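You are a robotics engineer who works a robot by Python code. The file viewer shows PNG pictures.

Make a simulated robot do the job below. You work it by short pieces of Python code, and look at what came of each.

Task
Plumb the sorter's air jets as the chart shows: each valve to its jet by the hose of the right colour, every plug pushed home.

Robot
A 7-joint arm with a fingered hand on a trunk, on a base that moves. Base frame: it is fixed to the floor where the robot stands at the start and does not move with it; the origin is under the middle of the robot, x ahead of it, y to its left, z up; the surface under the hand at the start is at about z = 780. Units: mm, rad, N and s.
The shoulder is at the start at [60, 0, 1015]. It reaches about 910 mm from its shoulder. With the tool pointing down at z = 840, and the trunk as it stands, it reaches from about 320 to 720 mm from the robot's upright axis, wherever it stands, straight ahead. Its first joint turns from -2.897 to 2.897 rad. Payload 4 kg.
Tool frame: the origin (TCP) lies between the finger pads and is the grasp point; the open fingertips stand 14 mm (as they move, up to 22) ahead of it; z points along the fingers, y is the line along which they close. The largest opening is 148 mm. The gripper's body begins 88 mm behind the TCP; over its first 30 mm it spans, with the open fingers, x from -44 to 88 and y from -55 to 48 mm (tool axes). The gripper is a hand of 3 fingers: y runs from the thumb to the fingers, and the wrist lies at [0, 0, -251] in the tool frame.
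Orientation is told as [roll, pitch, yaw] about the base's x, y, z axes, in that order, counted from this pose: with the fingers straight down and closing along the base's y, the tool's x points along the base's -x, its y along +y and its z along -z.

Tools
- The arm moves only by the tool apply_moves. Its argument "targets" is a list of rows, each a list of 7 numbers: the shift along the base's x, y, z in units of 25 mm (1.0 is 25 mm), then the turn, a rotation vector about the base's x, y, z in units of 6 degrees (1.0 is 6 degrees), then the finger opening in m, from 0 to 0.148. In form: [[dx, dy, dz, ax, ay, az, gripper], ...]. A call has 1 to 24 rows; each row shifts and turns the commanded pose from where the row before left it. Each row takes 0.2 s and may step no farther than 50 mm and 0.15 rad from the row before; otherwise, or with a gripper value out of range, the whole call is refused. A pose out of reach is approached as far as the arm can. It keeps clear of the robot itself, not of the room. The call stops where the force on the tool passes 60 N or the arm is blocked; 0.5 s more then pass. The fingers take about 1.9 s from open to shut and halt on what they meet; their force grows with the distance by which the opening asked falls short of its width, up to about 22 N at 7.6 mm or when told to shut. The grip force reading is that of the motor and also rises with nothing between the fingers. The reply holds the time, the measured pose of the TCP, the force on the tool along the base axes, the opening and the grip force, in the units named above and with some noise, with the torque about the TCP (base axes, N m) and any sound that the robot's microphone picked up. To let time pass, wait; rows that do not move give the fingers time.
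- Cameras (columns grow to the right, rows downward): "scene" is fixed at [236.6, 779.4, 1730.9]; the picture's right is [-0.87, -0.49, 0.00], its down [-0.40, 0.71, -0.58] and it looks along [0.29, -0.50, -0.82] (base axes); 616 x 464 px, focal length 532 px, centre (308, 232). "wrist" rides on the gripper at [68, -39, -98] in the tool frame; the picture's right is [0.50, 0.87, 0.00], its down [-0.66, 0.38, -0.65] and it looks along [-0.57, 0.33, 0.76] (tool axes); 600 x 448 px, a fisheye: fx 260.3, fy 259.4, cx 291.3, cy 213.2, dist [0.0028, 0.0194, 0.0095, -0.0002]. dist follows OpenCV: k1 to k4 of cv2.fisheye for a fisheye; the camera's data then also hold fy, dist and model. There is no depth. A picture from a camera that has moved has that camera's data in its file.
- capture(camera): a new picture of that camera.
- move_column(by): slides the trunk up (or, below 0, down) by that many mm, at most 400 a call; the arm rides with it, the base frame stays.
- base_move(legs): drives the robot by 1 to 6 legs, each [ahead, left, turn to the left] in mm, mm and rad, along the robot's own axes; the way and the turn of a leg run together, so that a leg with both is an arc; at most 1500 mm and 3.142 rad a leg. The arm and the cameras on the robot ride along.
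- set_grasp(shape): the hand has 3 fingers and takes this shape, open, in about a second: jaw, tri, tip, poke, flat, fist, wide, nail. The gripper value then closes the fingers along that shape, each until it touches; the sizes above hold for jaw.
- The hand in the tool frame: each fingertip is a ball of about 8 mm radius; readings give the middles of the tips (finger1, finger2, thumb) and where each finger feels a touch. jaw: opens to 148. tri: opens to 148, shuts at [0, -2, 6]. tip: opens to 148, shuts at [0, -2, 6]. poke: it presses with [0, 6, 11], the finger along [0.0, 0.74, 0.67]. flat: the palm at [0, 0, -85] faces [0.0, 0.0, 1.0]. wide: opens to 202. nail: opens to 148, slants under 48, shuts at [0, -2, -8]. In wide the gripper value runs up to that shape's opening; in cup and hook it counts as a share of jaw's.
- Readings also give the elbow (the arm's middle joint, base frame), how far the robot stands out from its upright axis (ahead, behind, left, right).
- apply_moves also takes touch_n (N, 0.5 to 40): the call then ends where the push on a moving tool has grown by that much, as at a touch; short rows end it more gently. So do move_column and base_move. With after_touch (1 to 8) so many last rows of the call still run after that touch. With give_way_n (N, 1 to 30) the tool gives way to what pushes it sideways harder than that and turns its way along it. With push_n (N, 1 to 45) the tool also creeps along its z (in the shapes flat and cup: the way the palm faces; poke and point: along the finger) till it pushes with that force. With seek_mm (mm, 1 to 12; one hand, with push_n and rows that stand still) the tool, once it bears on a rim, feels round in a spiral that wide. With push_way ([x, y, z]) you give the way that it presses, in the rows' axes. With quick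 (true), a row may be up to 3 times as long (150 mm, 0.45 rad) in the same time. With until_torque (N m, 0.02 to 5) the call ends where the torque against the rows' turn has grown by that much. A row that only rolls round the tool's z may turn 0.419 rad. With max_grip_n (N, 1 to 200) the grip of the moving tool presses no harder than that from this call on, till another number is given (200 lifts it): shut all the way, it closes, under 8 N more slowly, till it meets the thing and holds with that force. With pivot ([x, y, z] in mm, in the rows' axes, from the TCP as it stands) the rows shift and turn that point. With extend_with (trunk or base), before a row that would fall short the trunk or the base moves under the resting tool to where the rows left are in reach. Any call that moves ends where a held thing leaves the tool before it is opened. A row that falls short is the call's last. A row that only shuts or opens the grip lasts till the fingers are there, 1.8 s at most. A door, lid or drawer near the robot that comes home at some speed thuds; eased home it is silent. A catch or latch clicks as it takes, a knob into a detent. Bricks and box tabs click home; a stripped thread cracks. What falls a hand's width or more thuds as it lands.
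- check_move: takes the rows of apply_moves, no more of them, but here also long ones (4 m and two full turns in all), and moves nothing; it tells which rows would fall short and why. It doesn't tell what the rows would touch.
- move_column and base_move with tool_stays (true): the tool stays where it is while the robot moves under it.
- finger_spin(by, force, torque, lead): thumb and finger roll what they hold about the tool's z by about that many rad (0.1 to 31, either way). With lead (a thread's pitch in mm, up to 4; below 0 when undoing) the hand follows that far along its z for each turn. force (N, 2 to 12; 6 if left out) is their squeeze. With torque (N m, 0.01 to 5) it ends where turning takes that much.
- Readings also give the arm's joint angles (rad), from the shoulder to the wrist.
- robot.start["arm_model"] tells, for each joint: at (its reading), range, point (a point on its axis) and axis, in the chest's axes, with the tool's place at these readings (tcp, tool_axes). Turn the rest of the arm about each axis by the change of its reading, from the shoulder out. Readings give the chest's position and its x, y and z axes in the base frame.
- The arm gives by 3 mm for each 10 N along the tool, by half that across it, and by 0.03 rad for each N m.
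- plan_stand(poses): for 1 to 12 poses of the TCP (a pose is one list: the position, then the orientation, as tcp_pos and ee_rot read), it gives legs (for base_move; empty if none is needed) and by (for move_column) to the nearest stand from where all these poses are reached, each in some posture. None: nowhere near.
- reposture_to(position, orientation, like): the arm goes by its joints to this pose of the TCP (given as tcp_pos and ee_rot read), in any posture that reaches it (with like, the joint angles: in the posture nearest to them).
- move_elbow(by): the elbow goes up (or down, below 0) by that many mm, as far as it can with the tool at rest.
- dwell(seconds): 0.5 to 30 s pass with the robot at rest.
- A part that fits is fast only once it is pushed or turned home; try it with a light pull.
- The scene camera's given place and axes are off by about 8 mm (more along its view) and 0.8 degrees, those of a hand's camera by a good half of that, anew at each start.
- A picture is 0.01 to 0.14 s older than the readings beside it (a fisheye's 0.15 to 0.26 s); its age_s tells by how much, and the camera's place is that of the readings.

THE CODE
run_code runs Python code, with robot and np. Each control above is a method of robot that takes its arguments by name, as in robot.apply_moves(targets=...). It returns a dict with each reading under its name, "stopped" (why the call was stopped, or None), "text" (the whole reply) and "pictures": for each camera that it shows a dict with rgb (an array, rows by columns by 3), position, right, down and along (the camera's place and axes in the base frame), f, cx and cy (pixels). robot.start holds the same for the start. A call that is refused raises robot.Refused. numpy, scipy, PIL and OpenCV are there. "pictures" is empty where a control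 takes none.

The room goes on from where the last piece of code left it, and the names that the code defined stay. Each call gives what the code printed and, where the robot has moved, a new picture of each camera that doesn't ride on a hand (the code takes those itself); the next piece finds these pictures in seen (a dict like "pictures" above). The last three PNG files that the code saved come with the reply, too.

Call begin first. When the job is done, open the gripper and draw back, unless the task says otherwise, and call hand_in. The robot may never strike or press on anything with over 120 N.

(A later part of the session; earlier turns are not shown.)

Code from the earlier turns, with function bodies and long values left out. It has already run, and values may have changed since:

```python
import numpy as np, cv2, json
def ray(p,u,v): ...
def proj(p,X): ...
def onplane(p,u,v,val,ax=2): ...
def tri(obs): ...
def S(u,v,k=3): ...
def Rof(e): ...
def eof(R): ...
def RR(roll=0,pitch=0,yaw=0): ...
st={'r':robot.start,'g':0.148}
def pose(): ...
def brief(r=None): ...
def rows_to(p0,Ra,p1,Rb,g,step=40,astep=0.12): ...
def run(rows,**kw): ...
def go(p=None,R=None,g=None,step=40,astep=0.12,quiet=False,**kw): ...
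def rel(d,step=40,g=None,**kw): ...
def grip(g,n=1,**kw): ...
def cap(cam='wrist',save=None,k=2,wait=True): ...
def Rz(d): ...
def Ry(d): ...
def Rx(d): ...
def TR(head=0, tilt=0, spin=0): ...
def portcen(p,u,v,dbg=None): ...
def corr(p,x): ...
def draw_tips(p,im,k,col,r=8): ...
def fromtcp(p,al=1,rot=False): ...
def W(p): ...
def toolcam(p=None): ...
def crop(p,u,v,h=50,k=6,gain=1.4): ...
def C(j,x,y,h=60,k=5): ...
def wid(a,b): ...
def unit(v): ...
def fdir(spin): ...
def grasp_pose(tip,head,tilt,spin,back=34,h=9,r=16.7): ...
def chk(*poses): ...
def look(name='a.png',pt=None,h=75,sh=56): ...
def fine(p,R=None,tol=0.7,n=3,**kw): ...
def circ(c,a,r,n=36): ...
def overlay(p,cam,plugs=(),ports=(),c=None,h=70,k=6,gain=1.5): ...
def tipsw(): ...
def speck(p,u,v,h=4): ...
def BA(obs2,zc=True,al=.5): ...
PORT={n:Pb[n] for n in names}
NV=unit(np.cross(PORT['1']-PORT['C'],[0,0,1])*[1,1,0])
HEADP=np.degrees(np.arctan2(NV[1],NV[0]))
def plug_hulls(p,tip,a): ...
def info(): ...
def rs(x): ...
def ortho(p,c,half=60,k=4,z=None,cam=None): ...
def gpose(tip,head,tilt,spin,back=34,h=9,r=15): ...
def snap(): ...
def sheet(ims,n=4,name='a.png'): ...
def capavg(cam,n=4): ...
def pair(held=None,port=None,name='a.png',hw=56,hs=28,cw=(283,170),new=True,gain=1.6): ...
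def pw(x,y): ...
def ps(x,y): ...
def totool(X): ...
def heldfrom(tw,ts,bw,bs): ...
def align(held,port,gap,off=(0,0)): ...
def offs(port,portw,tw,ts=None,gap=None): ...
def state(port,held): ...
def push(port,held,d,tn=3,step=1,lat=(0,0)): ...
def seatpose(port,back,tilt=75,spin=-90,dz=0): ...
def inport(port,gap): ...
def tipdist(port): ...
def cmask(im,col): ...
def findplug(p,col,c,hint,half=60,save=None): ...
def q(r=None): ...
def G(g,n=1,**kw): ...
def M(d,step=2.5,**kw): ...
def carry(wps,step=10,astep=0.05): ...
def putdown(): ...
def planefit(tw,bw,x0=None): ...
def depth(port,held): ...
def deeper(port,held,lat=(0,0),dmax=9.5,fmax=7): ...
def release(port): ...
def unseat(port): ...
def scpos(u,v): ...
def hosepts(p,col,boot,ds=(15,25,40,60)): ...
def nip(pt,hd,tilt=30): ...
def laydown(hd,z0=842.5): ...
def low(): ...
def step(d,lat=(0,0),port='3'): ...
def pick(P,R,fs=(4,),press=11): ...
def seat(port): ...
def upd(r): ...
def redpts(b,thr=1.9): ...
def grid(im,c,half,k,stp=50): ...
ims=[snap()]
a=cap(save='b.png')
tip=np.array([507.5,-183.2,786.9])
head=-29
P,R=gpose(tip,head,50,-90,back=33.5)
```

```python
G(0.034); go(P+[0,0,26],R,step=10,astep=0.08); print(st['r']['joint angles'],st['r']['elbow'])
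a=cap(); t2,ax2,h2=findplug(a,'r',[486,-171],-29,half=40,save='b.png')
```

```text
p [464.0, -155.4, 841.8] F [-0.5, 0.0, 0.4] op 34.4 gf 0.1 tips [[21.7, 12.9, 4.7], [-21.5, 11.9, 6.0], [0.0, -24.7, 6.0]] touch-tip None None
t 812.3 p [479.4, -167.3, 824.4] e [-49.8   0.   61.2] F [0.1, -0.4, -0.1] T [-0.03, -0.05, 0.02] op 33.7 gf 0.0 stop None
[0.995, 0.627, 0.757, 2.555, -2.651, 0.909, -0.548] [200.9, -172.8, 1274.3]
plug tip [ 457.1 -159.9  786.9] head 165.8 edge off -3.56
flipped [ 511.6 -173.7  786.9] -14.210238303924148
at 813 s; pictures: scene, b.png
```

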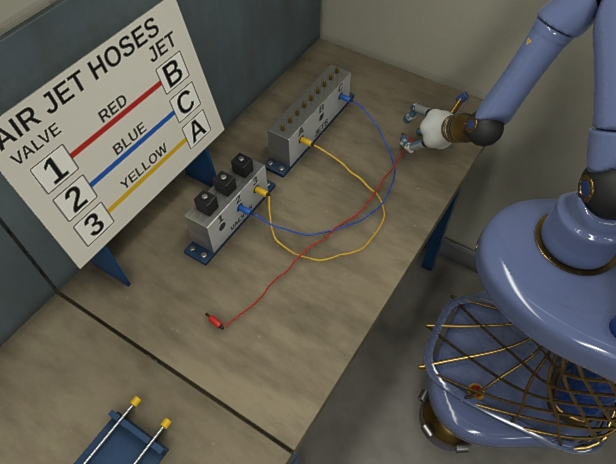

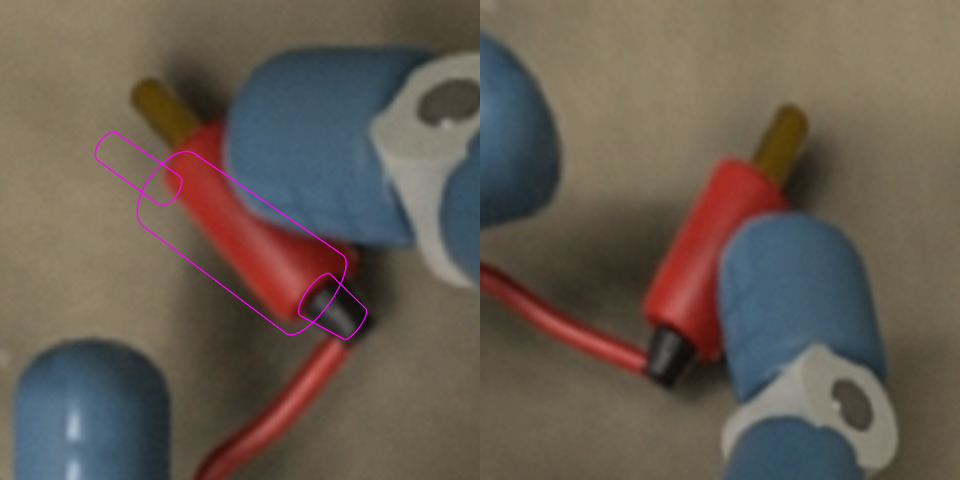

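```python
tip=np.array([507.5,-183.0,786.9]); head=-27
P,R=gpose(tip,head,50,-90,back=34)
pick(P,R); low(); print(st['r']['joint angles'])
```

```text
p [479.5, -167.3, 824.7] F [0.1, -0.2, 0.1] op 25.7 gf 0.0 tips [[17.9, 10.3, 6.1], [-18.1, 10.5, 5.5], [0.3, -21.1, 6.6]] touch-tip None None
STOPPED stopped in row 7: the force on the tool changed by as much as was asked; the commanded pose now lies on the row's line, as far along as the tool got
 p [475.5, -166.7, 799.5] F [1.0, 1.1, 1.3] op 26.9 gf 0.1 tips [[18.0, 8.9, 5.2], [-18.1, 10.5, 5.5], [0.3, -21.1, 6.6]] touch-tip [[3.2, 8.8, 6.0], None, None] stopped in row 7: the force on the tool chang
 p [475.2, -168.2, 800.3] F [0.5, -1.7, 2.4] op 19.7 gf 0.0 tips [[16.3, 10.2, 6.2], [-16.4, 9.8, 6.8], [0.0, -17.7, 5.6]] touch-tip [[2.4, 7.2, 5.0], [-0.6, 4.7, 5.5], None] None
 p [476.1, -166.4, 798.7] F [-0.8, 2.2, 10.2] op 20.4 gf 0.1 tips [[15.0, 6.8, 5.3], [-14.9, 6.5, 4.5], [0.0, -17.7, 5.6]] touch-tip [[2.8, 7.2, 5.5], [-3.5, 8.2, 6.9], None] None
 p [476.0, -166.6, 797.1] F [-0.4, 0.8, 4.9] op 7.2 gf 3.2 tips [[14.9, 5.8, 6.4], [-12.9, 4.7, 5.7], [0.3, -9.7, 5.9]] touch-tip [[-5.4, 2.5, 1.7], [6.2, 0.9, 2.3], [0.2, 4.8, 4.2]] None
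 p [476.2, -166.8, 796.8] F [-0.2, 0.6, 4.2] op 8.1 gf 3.3 tips [[13.4, 4.6, 6.3], [-12.9, 4.7, 5.7], [0.3, -9.7, 5.9]] touch-tip [[-4.4, 3.1, 0.8], [6.1, 0.1, 1.2], [-0.3, 4.3, 3.9]] None
 p [475.9, -166.9, 801.3] F [-0.2, 0.0, -0.5] op 8.1 gf 2.8 tips [[13.4, 4.6, 6.3], [-12.9, 4.7, 5.7], [0.0, -9.1, 4.7]] touch-tip [[-6.2, 1.6, -0.6], [5.9, 1.2, 1.1], [0.4, 6.2, 4.2]] None
 p [475.7, -167.5, 815.2] F [0.9, -0.3, 0.6] op 8.1 gf 3.1 tips [[13.4, 6.7, 6.3], [-12.9, 4.7, 5.7], [0.0, -9.1, 4.7]] touch-tip [[-6.1, -0.7, 0.0], [6.0, 1.2, 1.1], [-0.1, 6.4, 4.3]] None
 p [475.9, -167.5, 815.1] F [-0.9, 0.3, 0.4] op 7.0 gf 3.8 tips [[13.4, 6.7, 6.3], [-12.9, 4.7, 5.7], [-0.1, -8.0, 5.4]] touch-tip [[-6.4, -1.0, -0.2], [6.2, 1.2, 2.1], [-0.5, 5.9, 3.5]] None
  contact below tip centres [0.3 2.7] thumb 4
[1.004, 0.661, 0.73, 2.56, -2.724, 0.929, -0.541]
at 829 s; pictures: scene, a.png
```

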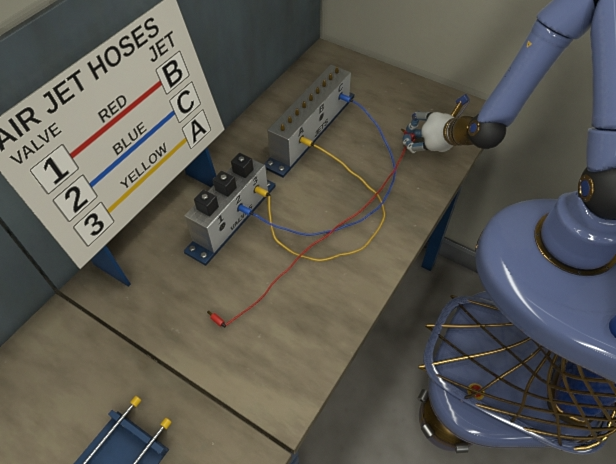

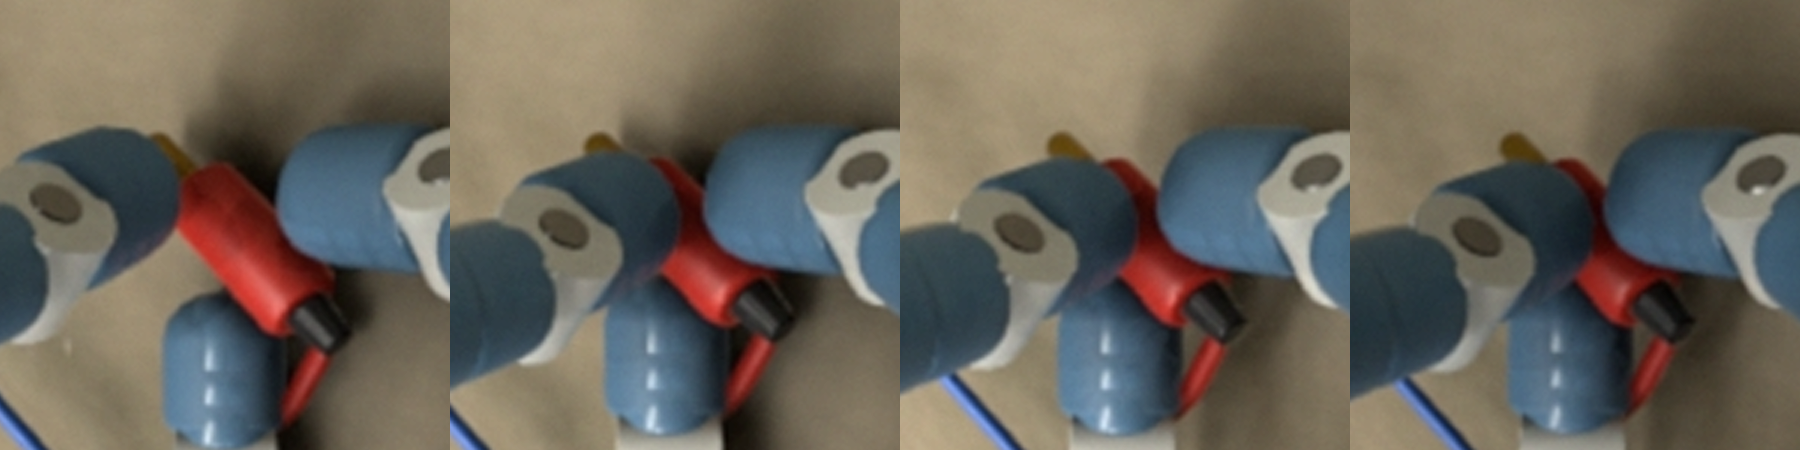

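```python
ok=carry([([530,-120,830],TR(-14,50,-90)),([590,-84,838],TR(HEADP,50,-90)),(PORT['B']-NV*56+[0,0,9],TR(HEADP,50,-90))],step=14,astep=0.07)
print(ok,st['r']['joint angles'],st['r']['elbow'])
pair(None,'B',cw=(285,170),hw=64)
```

```text
p [529.6, -120.4, 829.5] F [-0.2, -0.1, 0.2] op 6.4 gf 3.5 tips [[12.7, 4.9, 6.6], [-12.9, 4.7, 5.7], [0.3, -6.8, 5.2]] touch-tip [[-6.3, 1.2, -0.4], [6.3, 1.0, 2.3], [-1.2, 4.4, 4.1]] None
 p [590.4, -83.3, 838.3] F [-0.2, 0.6, 0.2] op 6.3 gf 3.8 tips [[11.6, 4.6, 6.8], [-12.9, 4.7, 5.7], [0.3, -6.8, 5.2]] touch-tip [[-5.2, 1.3, -1.2], [5.9, 1.4, 2.8], [-0.2, 4.3, 4.3]] None
 p [627.8, -84.0, 851.2] F [-0.2, -0.3, -0.4] op 5.9 gf 4.5 tips [[13.2, 5.8, 6.7], [-13.0, 5.2, 7.0], [0.3, -6.8, 5.2]] touch-tip [[-5.8, -0.4, -0.8], [6.3, 0.5, 0.8], [0.1, 4.7, 3.8]] None
True [0.902, 0.759, 0.864, 2.138, -2.613, 0.511, -0.983] [239.9, -179.2, 1251.2]
at 834 s; pictures: scene, a.png
```

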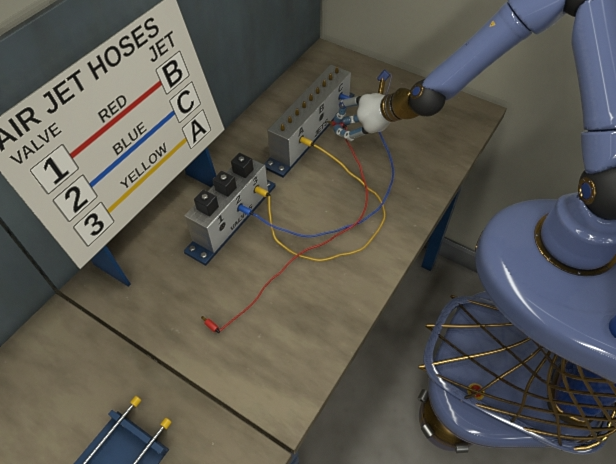

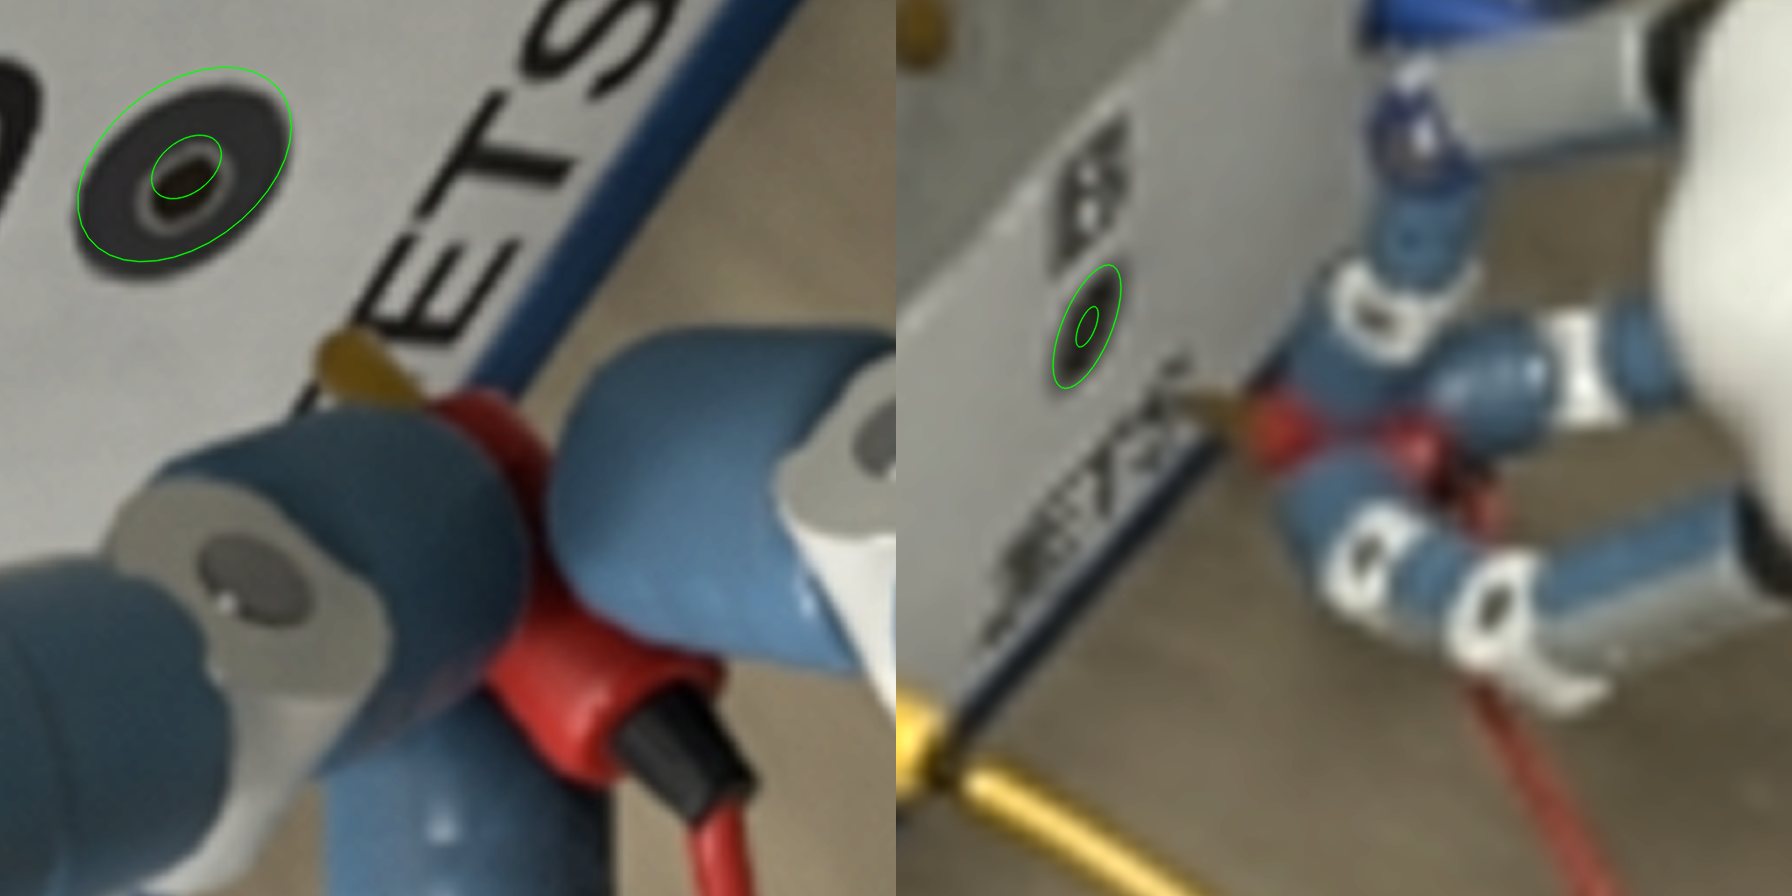

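```python
held=heldfrom((343,353),(1188,405),(728,792),(1472,478))
pair(held,'B',cw=(285,170),hw=64,new=False)
P,R=align(held,'B',14); print(P,eof(R) if callable(eof) else '', 'tool z',R[:,2]); chk((P,R))
```

```text
tip [664.2 -81.6 838. ] [array([-0.8, -0.7]), array([0.1, 0.2])] boot [616.4 -83.6 842.7] [array([-2.7, -1.9]), array([0.5, 0.3])] len 48.076205430705684
tool tip [ -2.8 -13.1  35.7] boot [ 2.1 13.8 -3.9] axis [-0.101, -0.56, 0.822] head 2.4 elev -5.6
[633.3 -81.6 851.7] [-1.  -0.   1.4] tool z [ 0.8 -0.1 -0.6]
1 rows: every row is in reach
fingertips at the last pose, as now bent (base frame): [[634.0, -95.0, 844.0], [639.0, -69.0, 844.0], [642.0, -83.0, 855.0]]
at 834 s; pictures: scene, a.png
```

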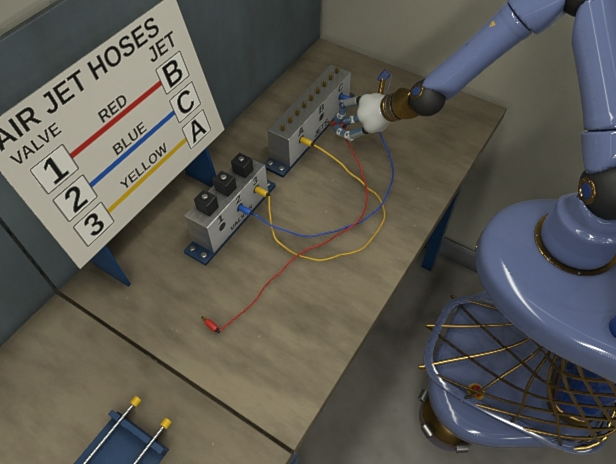

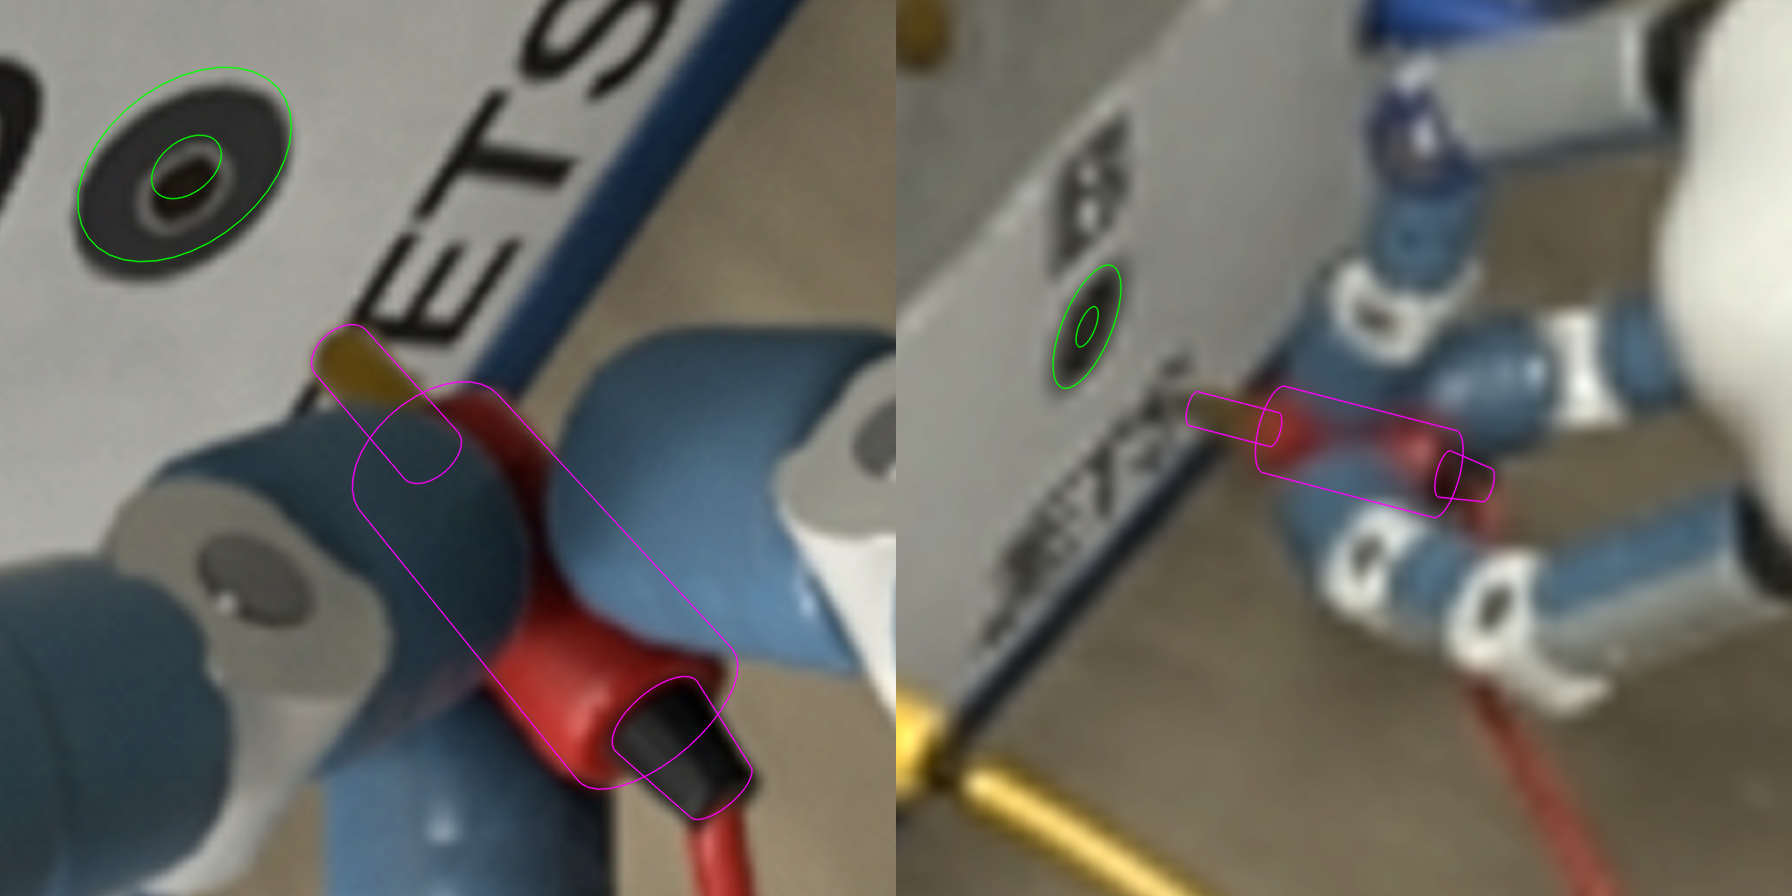

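```python
go(P,R,step=5,astep=0.04,quiet=True); q()
P,R=align(held,'B',6.5); go(P,R,step=2.5,astep=0.04,quiet=True,touch_n=2.5); q(); print(st['r']['joint angles'])
pair(held,'B',cw=(275,160),hw=56)
```

```text
p [633.9, -82.6, 853.8] F [-0.6, 0.8, -0.7] op 5.9 gf 4.2 tips [[13.2, 5.8, 6.7], [-13.0, 5.2, 7.0], [0.3, -6.8, 5.2]] touch-tip [[-6.5, 0.2, -0.6], [5.9, 0.5, 1.2], [-1.3, 4.6, 3.8]] None
 p [641.1, -81.0, 850.1] F [0.2, 0.6, -0.7] op 6.3 gf 3.8 tips [[11.6, 5.9, 6.2], [-13.0, 5.2, 7.0], [-0.3, -6.4, 4.7]] touch-tip [[-4.3, 0.4, 0.7], [6.4, 0.9, 0.7], [0.4, 4.4, 3.0]] None
[0.869, 0.843, 0.888, 2.152, -2.67, 0.733, -0.897]
at 836 s; pictures: scene, a.png
```

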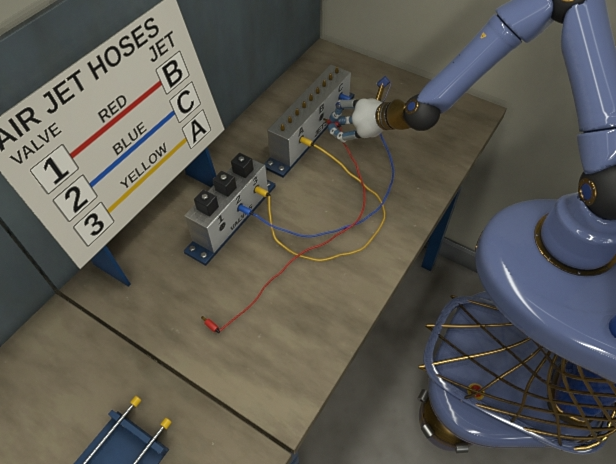

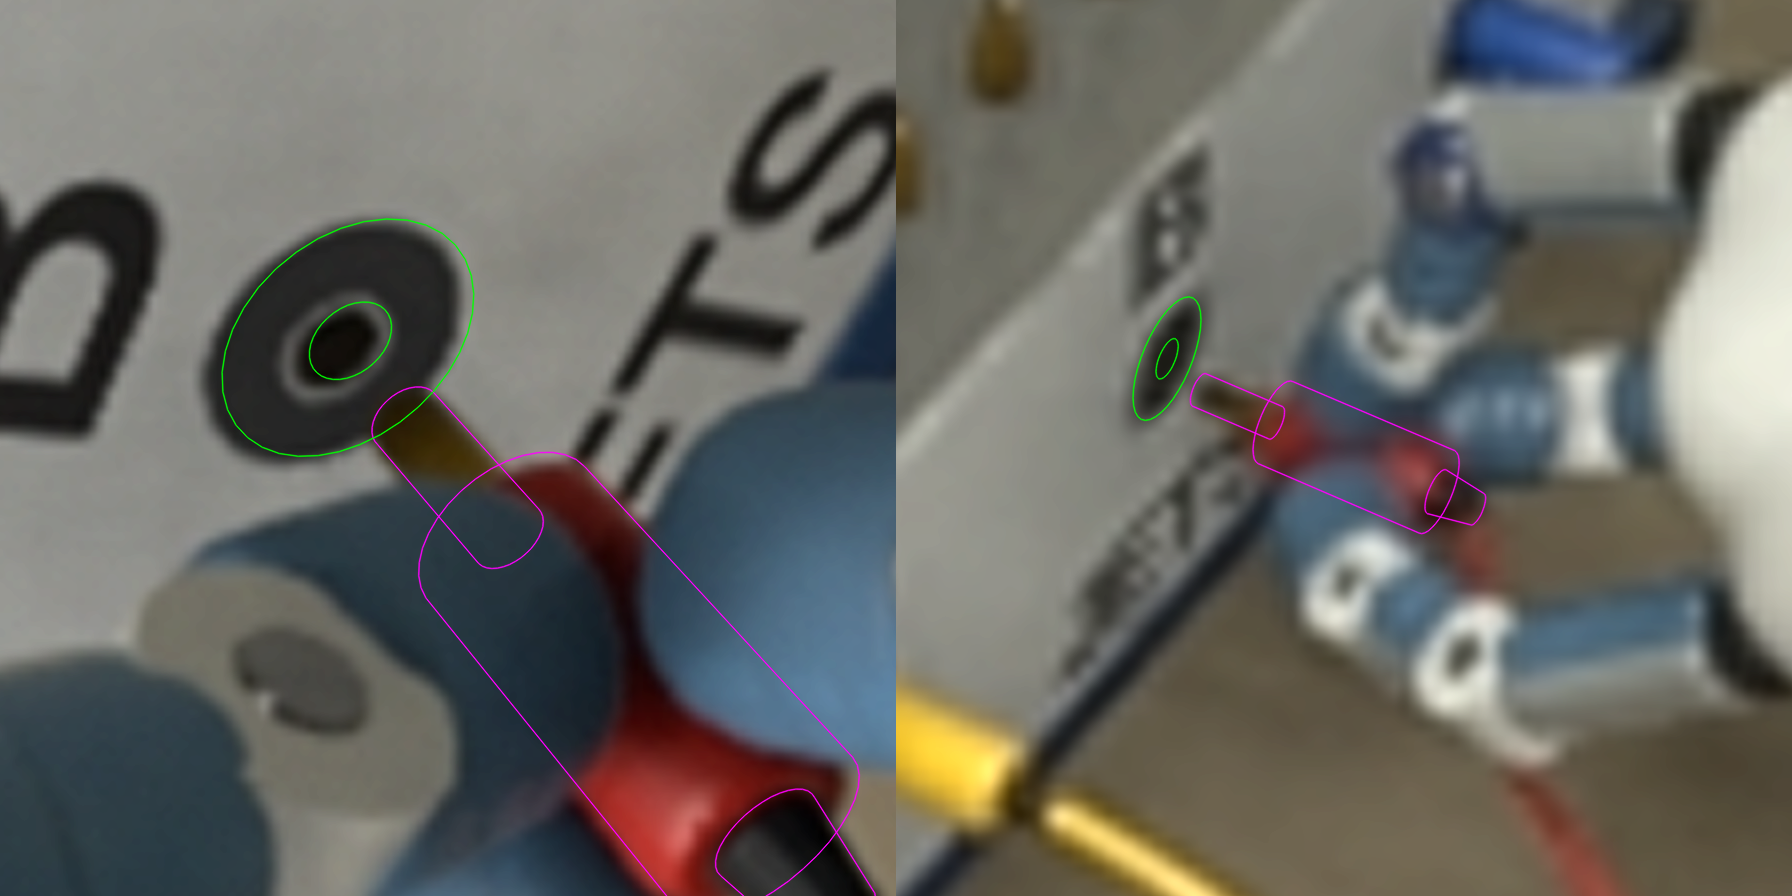

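```python
o=offs('B',(337,346),(406,422),(1200,395))
push('B',held,-o[0]-3,tn=2.5,step=1.5,lat=(-o[1],-o[2]))
pair(held,'B',cw=(275,160),hw=56)
```

```text
res [array([0., 0.]), array([-0. , -0.1])]
cam shift [-0.3 -0.7 -0.7] tip rel port (in,left,up) [-6.88, 1.5, -2.71]
tip(in,left,up) [-4.   0.3 -0.7] F [ 0.  -0.3 -0.3] op 5.7 touch [[6.6, 5.9, 7.3], [-7.4, 6.2, 8.6], [0.1, -2.1, 9.1]] | None []
at 838 s; pictures: scene, a.png
```

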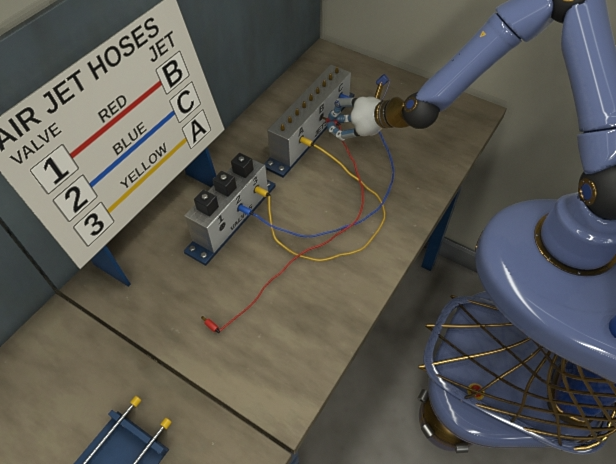

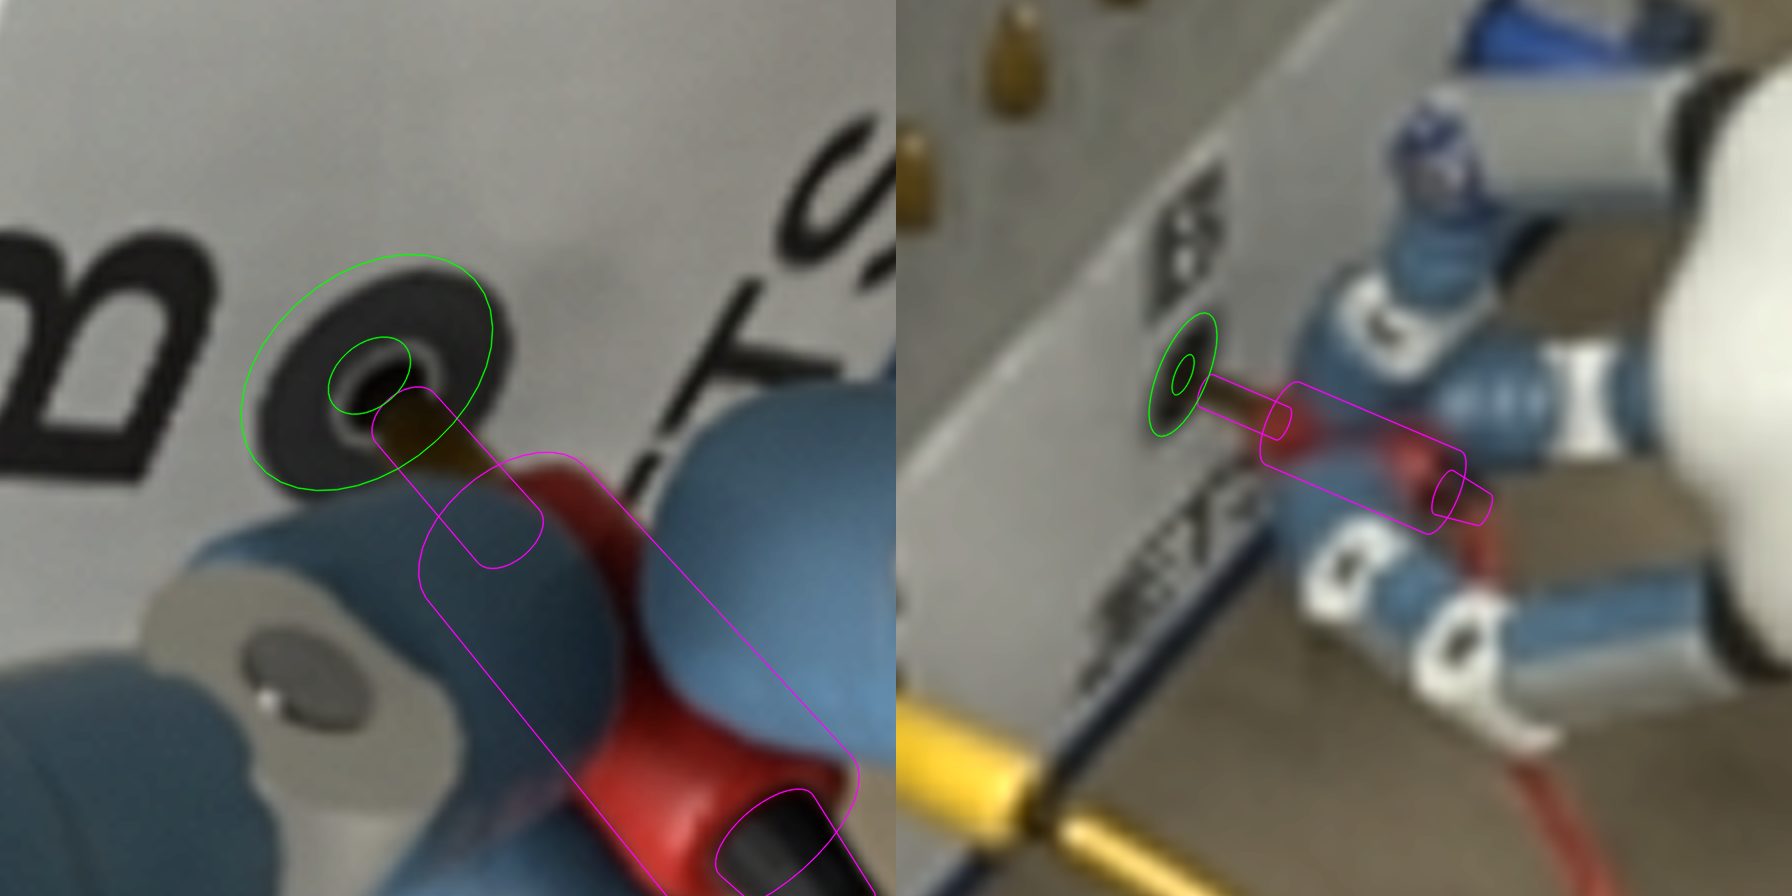

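```python
push('B',held,7.5,tn=2.5)
pair(held,'B',cw=(275,160),hw=56,gain=2.0)
```

```text
STOPPED stopped in row 8: the force on the tool changed by as much as was asked; the commanded pose now lies on the row's line, as far along as the tool got
tip(in,left,up) [3.1 0.1 1.8] F [-0.7  0.7 -0.8] op 5.7 touch [[7.2, 6.3, 5.1], [-6.2, 5.9, 7.6], [0.2, -1.4, 7.8]] | stopped in row 8: the force on the tool changed by as much as was asked; the commanded pose now lies on the row's line, as far along as the tool got []
at 841 s; pictures: scene, a.png
```

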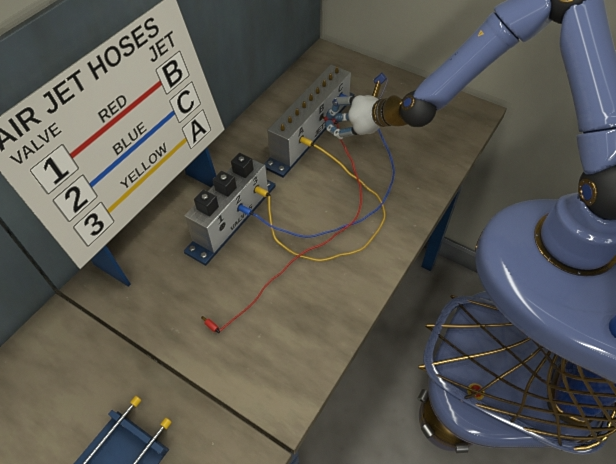

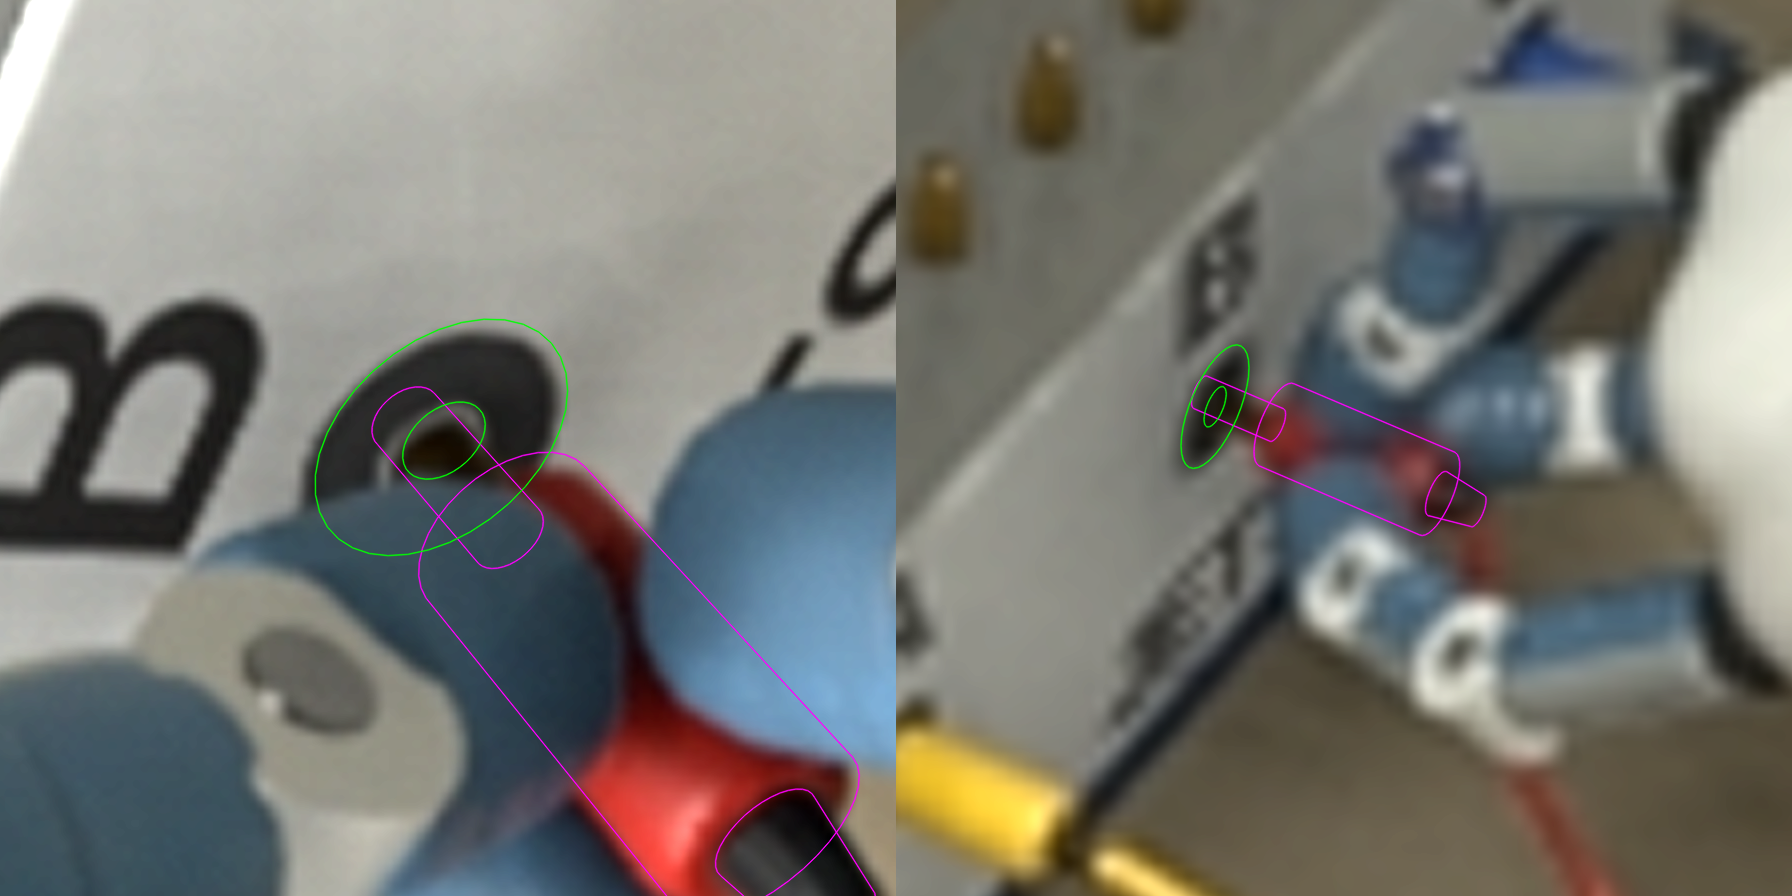

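```python
G(0.0,n=2,max_grip_n=8); deeper('B',held,(0,-0.4),dmax=9,fmax=7)
pair(held,'B',cw=(275,160),hw=56,gain=2.0)
```

```text
p [650.5, -82.6, 853.3] F [-0.3, 0.5, 0.0] op 5.9 gf 8.1 tips [[12.0, 4.2, 6.0], [-12.0, 5.2, 6.8], [0.0, -5.7, 3.5]] touch-tip [[-5.0, 1.5, 0.4], [5.1, -0.4, 0.8], [0.2, 5.9, 4.8]] None
tip(in,left,up) [ 4.1 -0.8 -0.2] F [-4.2  0.2  0.4] op 6.4 touch [[7.5, 5.7, 6.1], [-5.5, 6.4, 6.5], [0.1, -0.7, 8.0]] | None []
tip(in,left,up) [ 6.  -0.1  0.5] F [-4.1  0.8  1.1] op 5.6 touch [[7.5, 5.8, 6.3], [-5.5, 6.2, 6.8], [-0.3, -0.1, 8.5]] | None []
tip(in,left,up) [ 7.3 -0.9  2.5] F [-4.9  1.1  0.7] op 5.6 touch [[6.4, 7.0, 5.5], [-6.1, 6.4, 6.6], [-0.2, -1.2, 7.6]] | None []
tip(in,left,up) [8.5 0.1 1.4] F [-6.6  0.6  0.9] op 5.8 touch [[6.3, 6.1, 5.5], [-6.5, 6.4, 7.8], [0.1, -0.5, 7.6]] | None []
tip(in,left,up) [10.6 -0.3  1. ] F [-8.6  1.4  0.2] op 6.5 touch [[6.3, 5.6, 6.2], [-6.1, 6.0, 7.0], [-0.7, -0.8, 7.9]] | None []
at 847 s; pictures: scene, a.png
```

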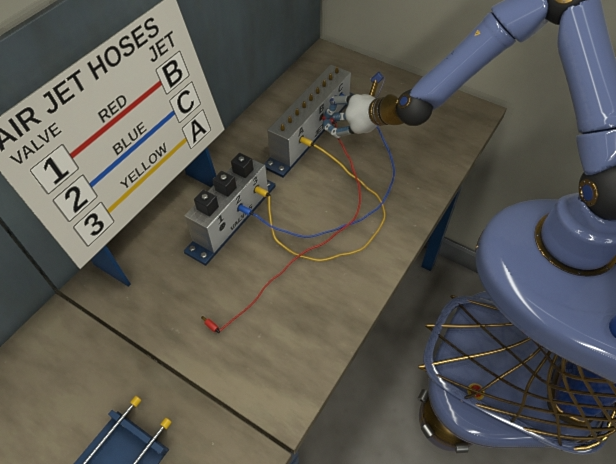

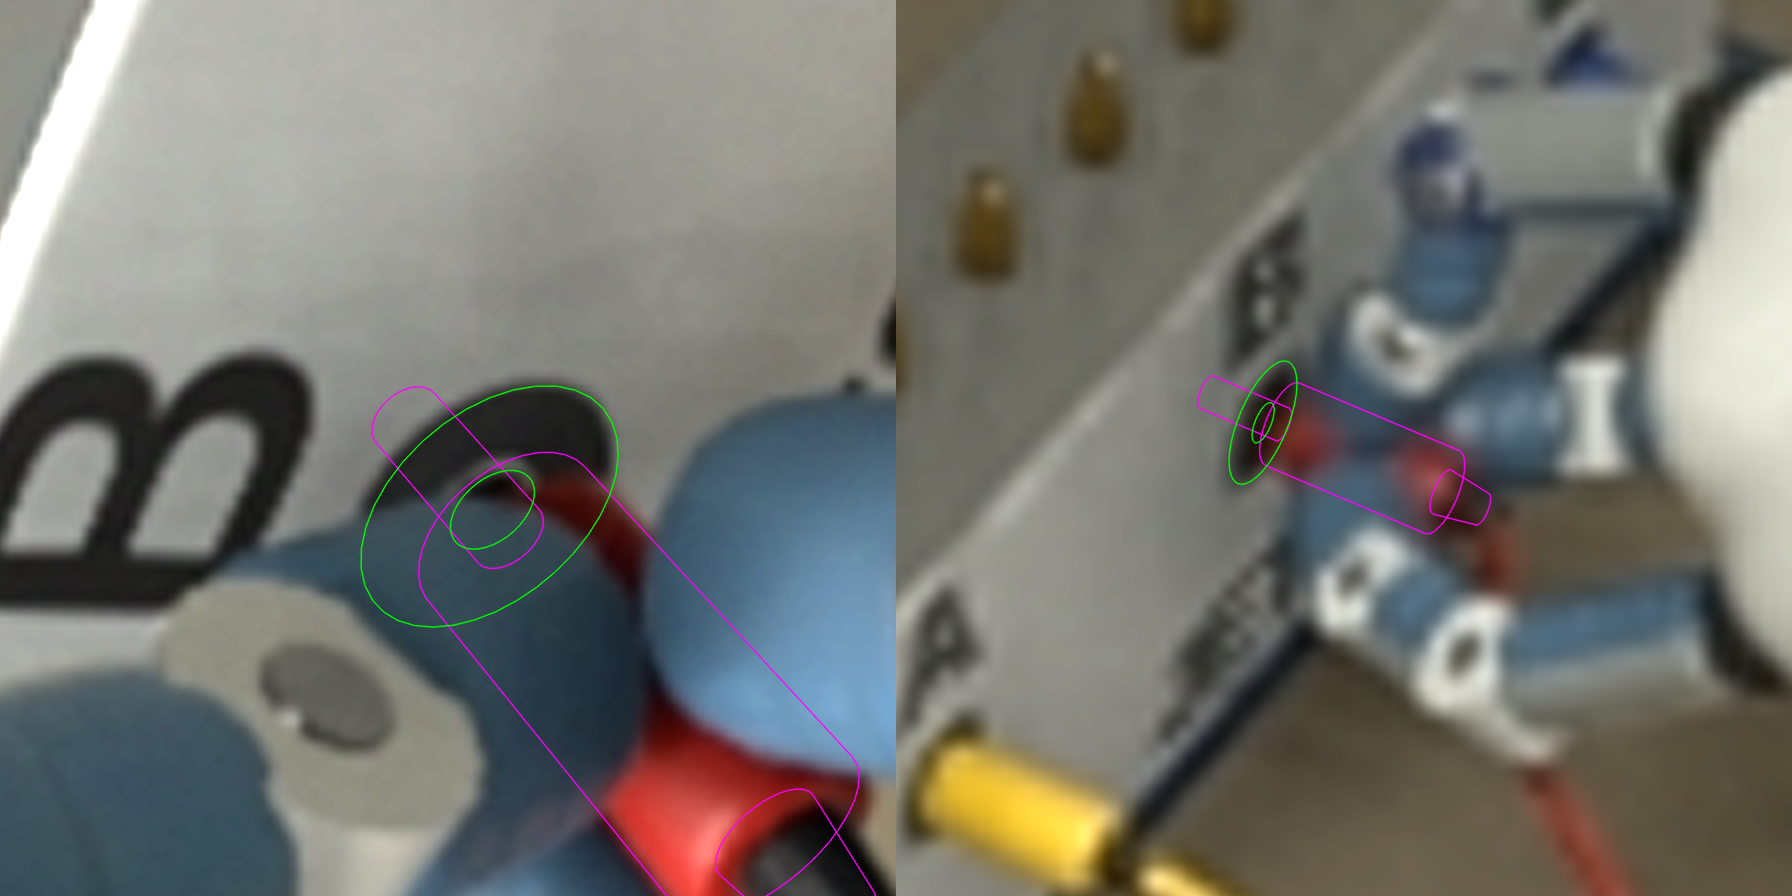

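```python
release('B')
P,R=seatpose('B',50,60,dz=1); chk((P,R))
go(P,R,step=4,astep=0.04); print(st['r']['joint angles'],st['r']['elbow'])
pair(inport('B',6),'B',cw=(285,160),hw=64,gain=1.8,hs=32)
```

```text
p [657.4, -83.4, 852.7] F [-3.6, 0.6, 0.0] op 5.5 gf 7.7 tips [[12.0, 5.1, 6.9], [-12.0, 5.2, 6.5], [0.0, -5.7, 3.5]] touch-tip [[-5.1, 1.3, -1.0], [4.9, 1.3, 0.0], [0.4, 4.4, 4.4]] None
 p [656.9, -85.1, 852.0] F [0.2, 0.2, -0.2] op 22.2 gf 0.1 tips [[16.3, 9.8, 5.7], [-17.5, 9.5, 5.2], [-0.3, -17.9, 5.7]] touch-tip None None
 p [646.8, -85.1, 851.1] F [0.2, 0.1, -0.6] op 22.3 gf 0.0 tips [[15.6, 8.6, 6.5], [-17.5, 9.5, 5.2], [-0.3, -17.9, 5.7]] touch-tip None None
 p [647.2, -85.1, 851.3] F [-0.1, 0.1, -0.4] op 28.5 gf 0.0 tips [[18.3, 10.7, 5.5], [-19.3, 11.0, 6.2], [0.4, -22.5, 6.3]] touch-tip None None
 p [643.4, -83.6, 851.3] F [0.2, -0.7, -0.5] op 28.8 gf 0.1 tips [[18.3, 10.7, 5.5], [-19.3, 11.0, 6.2], [0.4, -22.5, 6.3]] touch-tip None None
1 rows: every row is in reach
fingertips at the last pose, as now bent (base frame): [[626.0, -101.0, 834.0], [629.0, -63.0, 835.0], [644.0, -83.0, 863.0]]
t 853.4 p [627.3, -81.5, 846.5] e [-59.9   0.2  86.9] F [0.2, -0.2, 0.2] T [0.02, 0.0, -0.01] op 28.8 gf 0.1 stop None
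[1.045, 0.988, 1.012, 2.218, -2.862, 0.794, -1.004] [236.8, -241.3, 1183.6]
at 854 s; pictures: scene, a.png
```

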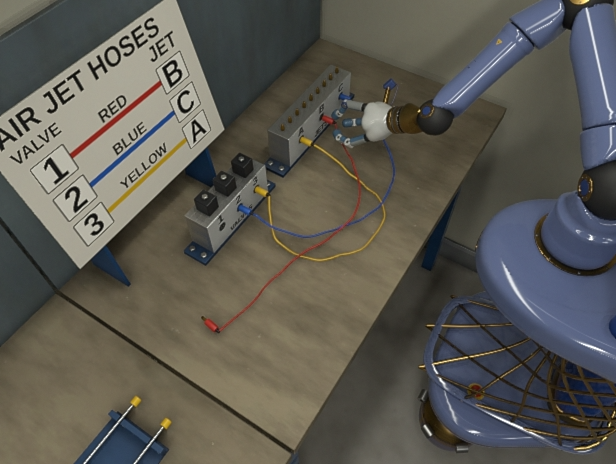

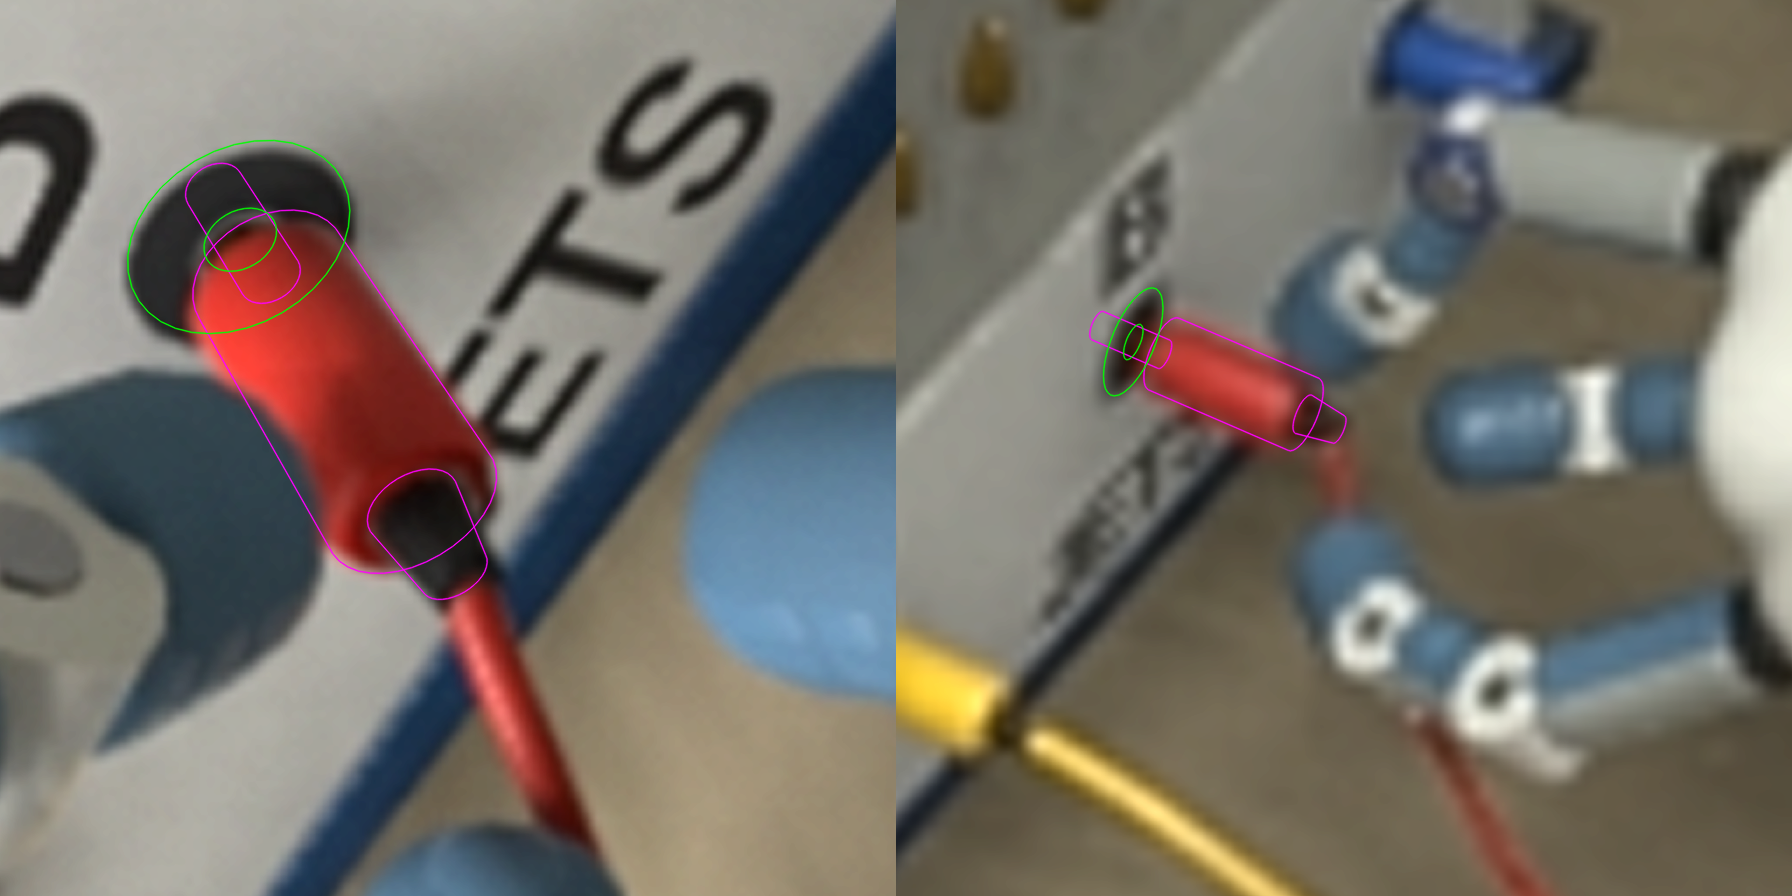

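```python
seat('B'); print(st['r']['joint angles'])
pair(inport('B',0),'B',cw=(285,160),hw=64,gain=1.8,hs=32)
```

```text
p [627.0, -81.7, 846.5] F [-0.5, 0.7, 1.0] op 0.1 gf 3.8 tips [[7.2, 3.6, 9.1], [-5.3, 3.9, 9.5], [0.1, -7.6, 8.1]] touch-tip None None
 p [628.3, -81.6, 846.4] F [-0.4, 0.6, 0.8] op 0.1 gf 4.3 tips [[6.1, 4.7, 9.5], [-5.3, 3.9, 9.5], [0.1, -7.6, 8.1]] touch-tip None None
tips(in,left,up) [-51.6   0.6   1.5] F [-0.4  0.6  0.8] op 0.1 touch [] | None []
tips(in,left,up) [-49.5  -0.8   2. ] F [-0.5 -0.3  0.5] op 0.1 touch [] | None []
tips(in,left,up) [-50.3   0.1   2.8] F [-1.6 -1.   0.6] op 0.1 touch [] | None []
tips(in,left,up) [-48.3  -0.3   2.1] F [-5.1  0.4  1.1] op 0.1 touch [] | None []
tips(in,left,up) [-47.2  -0.4   1.7] F [-8.6 -0.1  1.8] op 0.1 touch [None, [-43.4, 0.8, -2.7], None] | None []
tips(in,left,up) [-46.7  -0.4   2. ] F [-12.    0.5   0. ] op 0.1 touch [[-44.1, -2.2, -2.4], [-43.4, 1.4, -2.1], None] | None []
tips(in,left,up) [-47.1  -0.    3.1] F [-14.9   0.1   0.2] op 0.1 touch [[-42.3, -2.2, -1.3], [-42.9, 1.9, -1.4], None] | None []
tips(in,left,up) [-46.    1.5   2.7] F [-17.6  -1.4   1.8] op 0.1 touch [[-42.7, -1.6, -1.8], [-42.4, 3.9, -2.7], None] | None []
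tips(in,left,up) [-46.7   1.    3.3] F [-21.1   0.2   0.8] op 0.1 touch [[-43.8, -2.4, -2.0], [-42.3, 2.8, -2.9], None] | None []
   >> 862.9 heard: snap
tips(in,left,up) [-41.2   1.2   3.4] F [-16.5   0.4   1.9] op 0.1 touch [[-37.3, -1.9, -2.6], [-36.7, 3.1, -2.4], None] | None ['heard: snap']
tips(in,left,up) [-41.    1.4   3.4] F [-17.8  -1.6   1.3] op 0.1 touch [[-37.3, -1.4, -2.5], [-37.5, 3.3, -1.6], None] | None []
tips(in,left,up) [-40.9   1.4   3.5] F [-21.5   0.6   3. ] op 0.1 touch [[-37.4, -2.1, -2.0], [-36.2, 3.3, -2.3], None] | None []
tips(in,left,up) [-40.7   1.6   4.9] F [-26.9   0.8   2.8] op 0.1 touch [[-35.9, -0.5, -1.0], [-36.9, 3.5, -2.3], None] | None []
tips(in,left,up) [-39.9   0.4   6.4] F [-29.4  -0.4   2.1] op 0.1 touch [[-35.7, -2.7, -0.2], [-35.3, 3.1, -0.2], None] | None []
snapped True
[1.025, 0.983, 1.016, 2.168, -2.815, 0.745, -1.031]
at 866 s; pictures: scene, a.png
```

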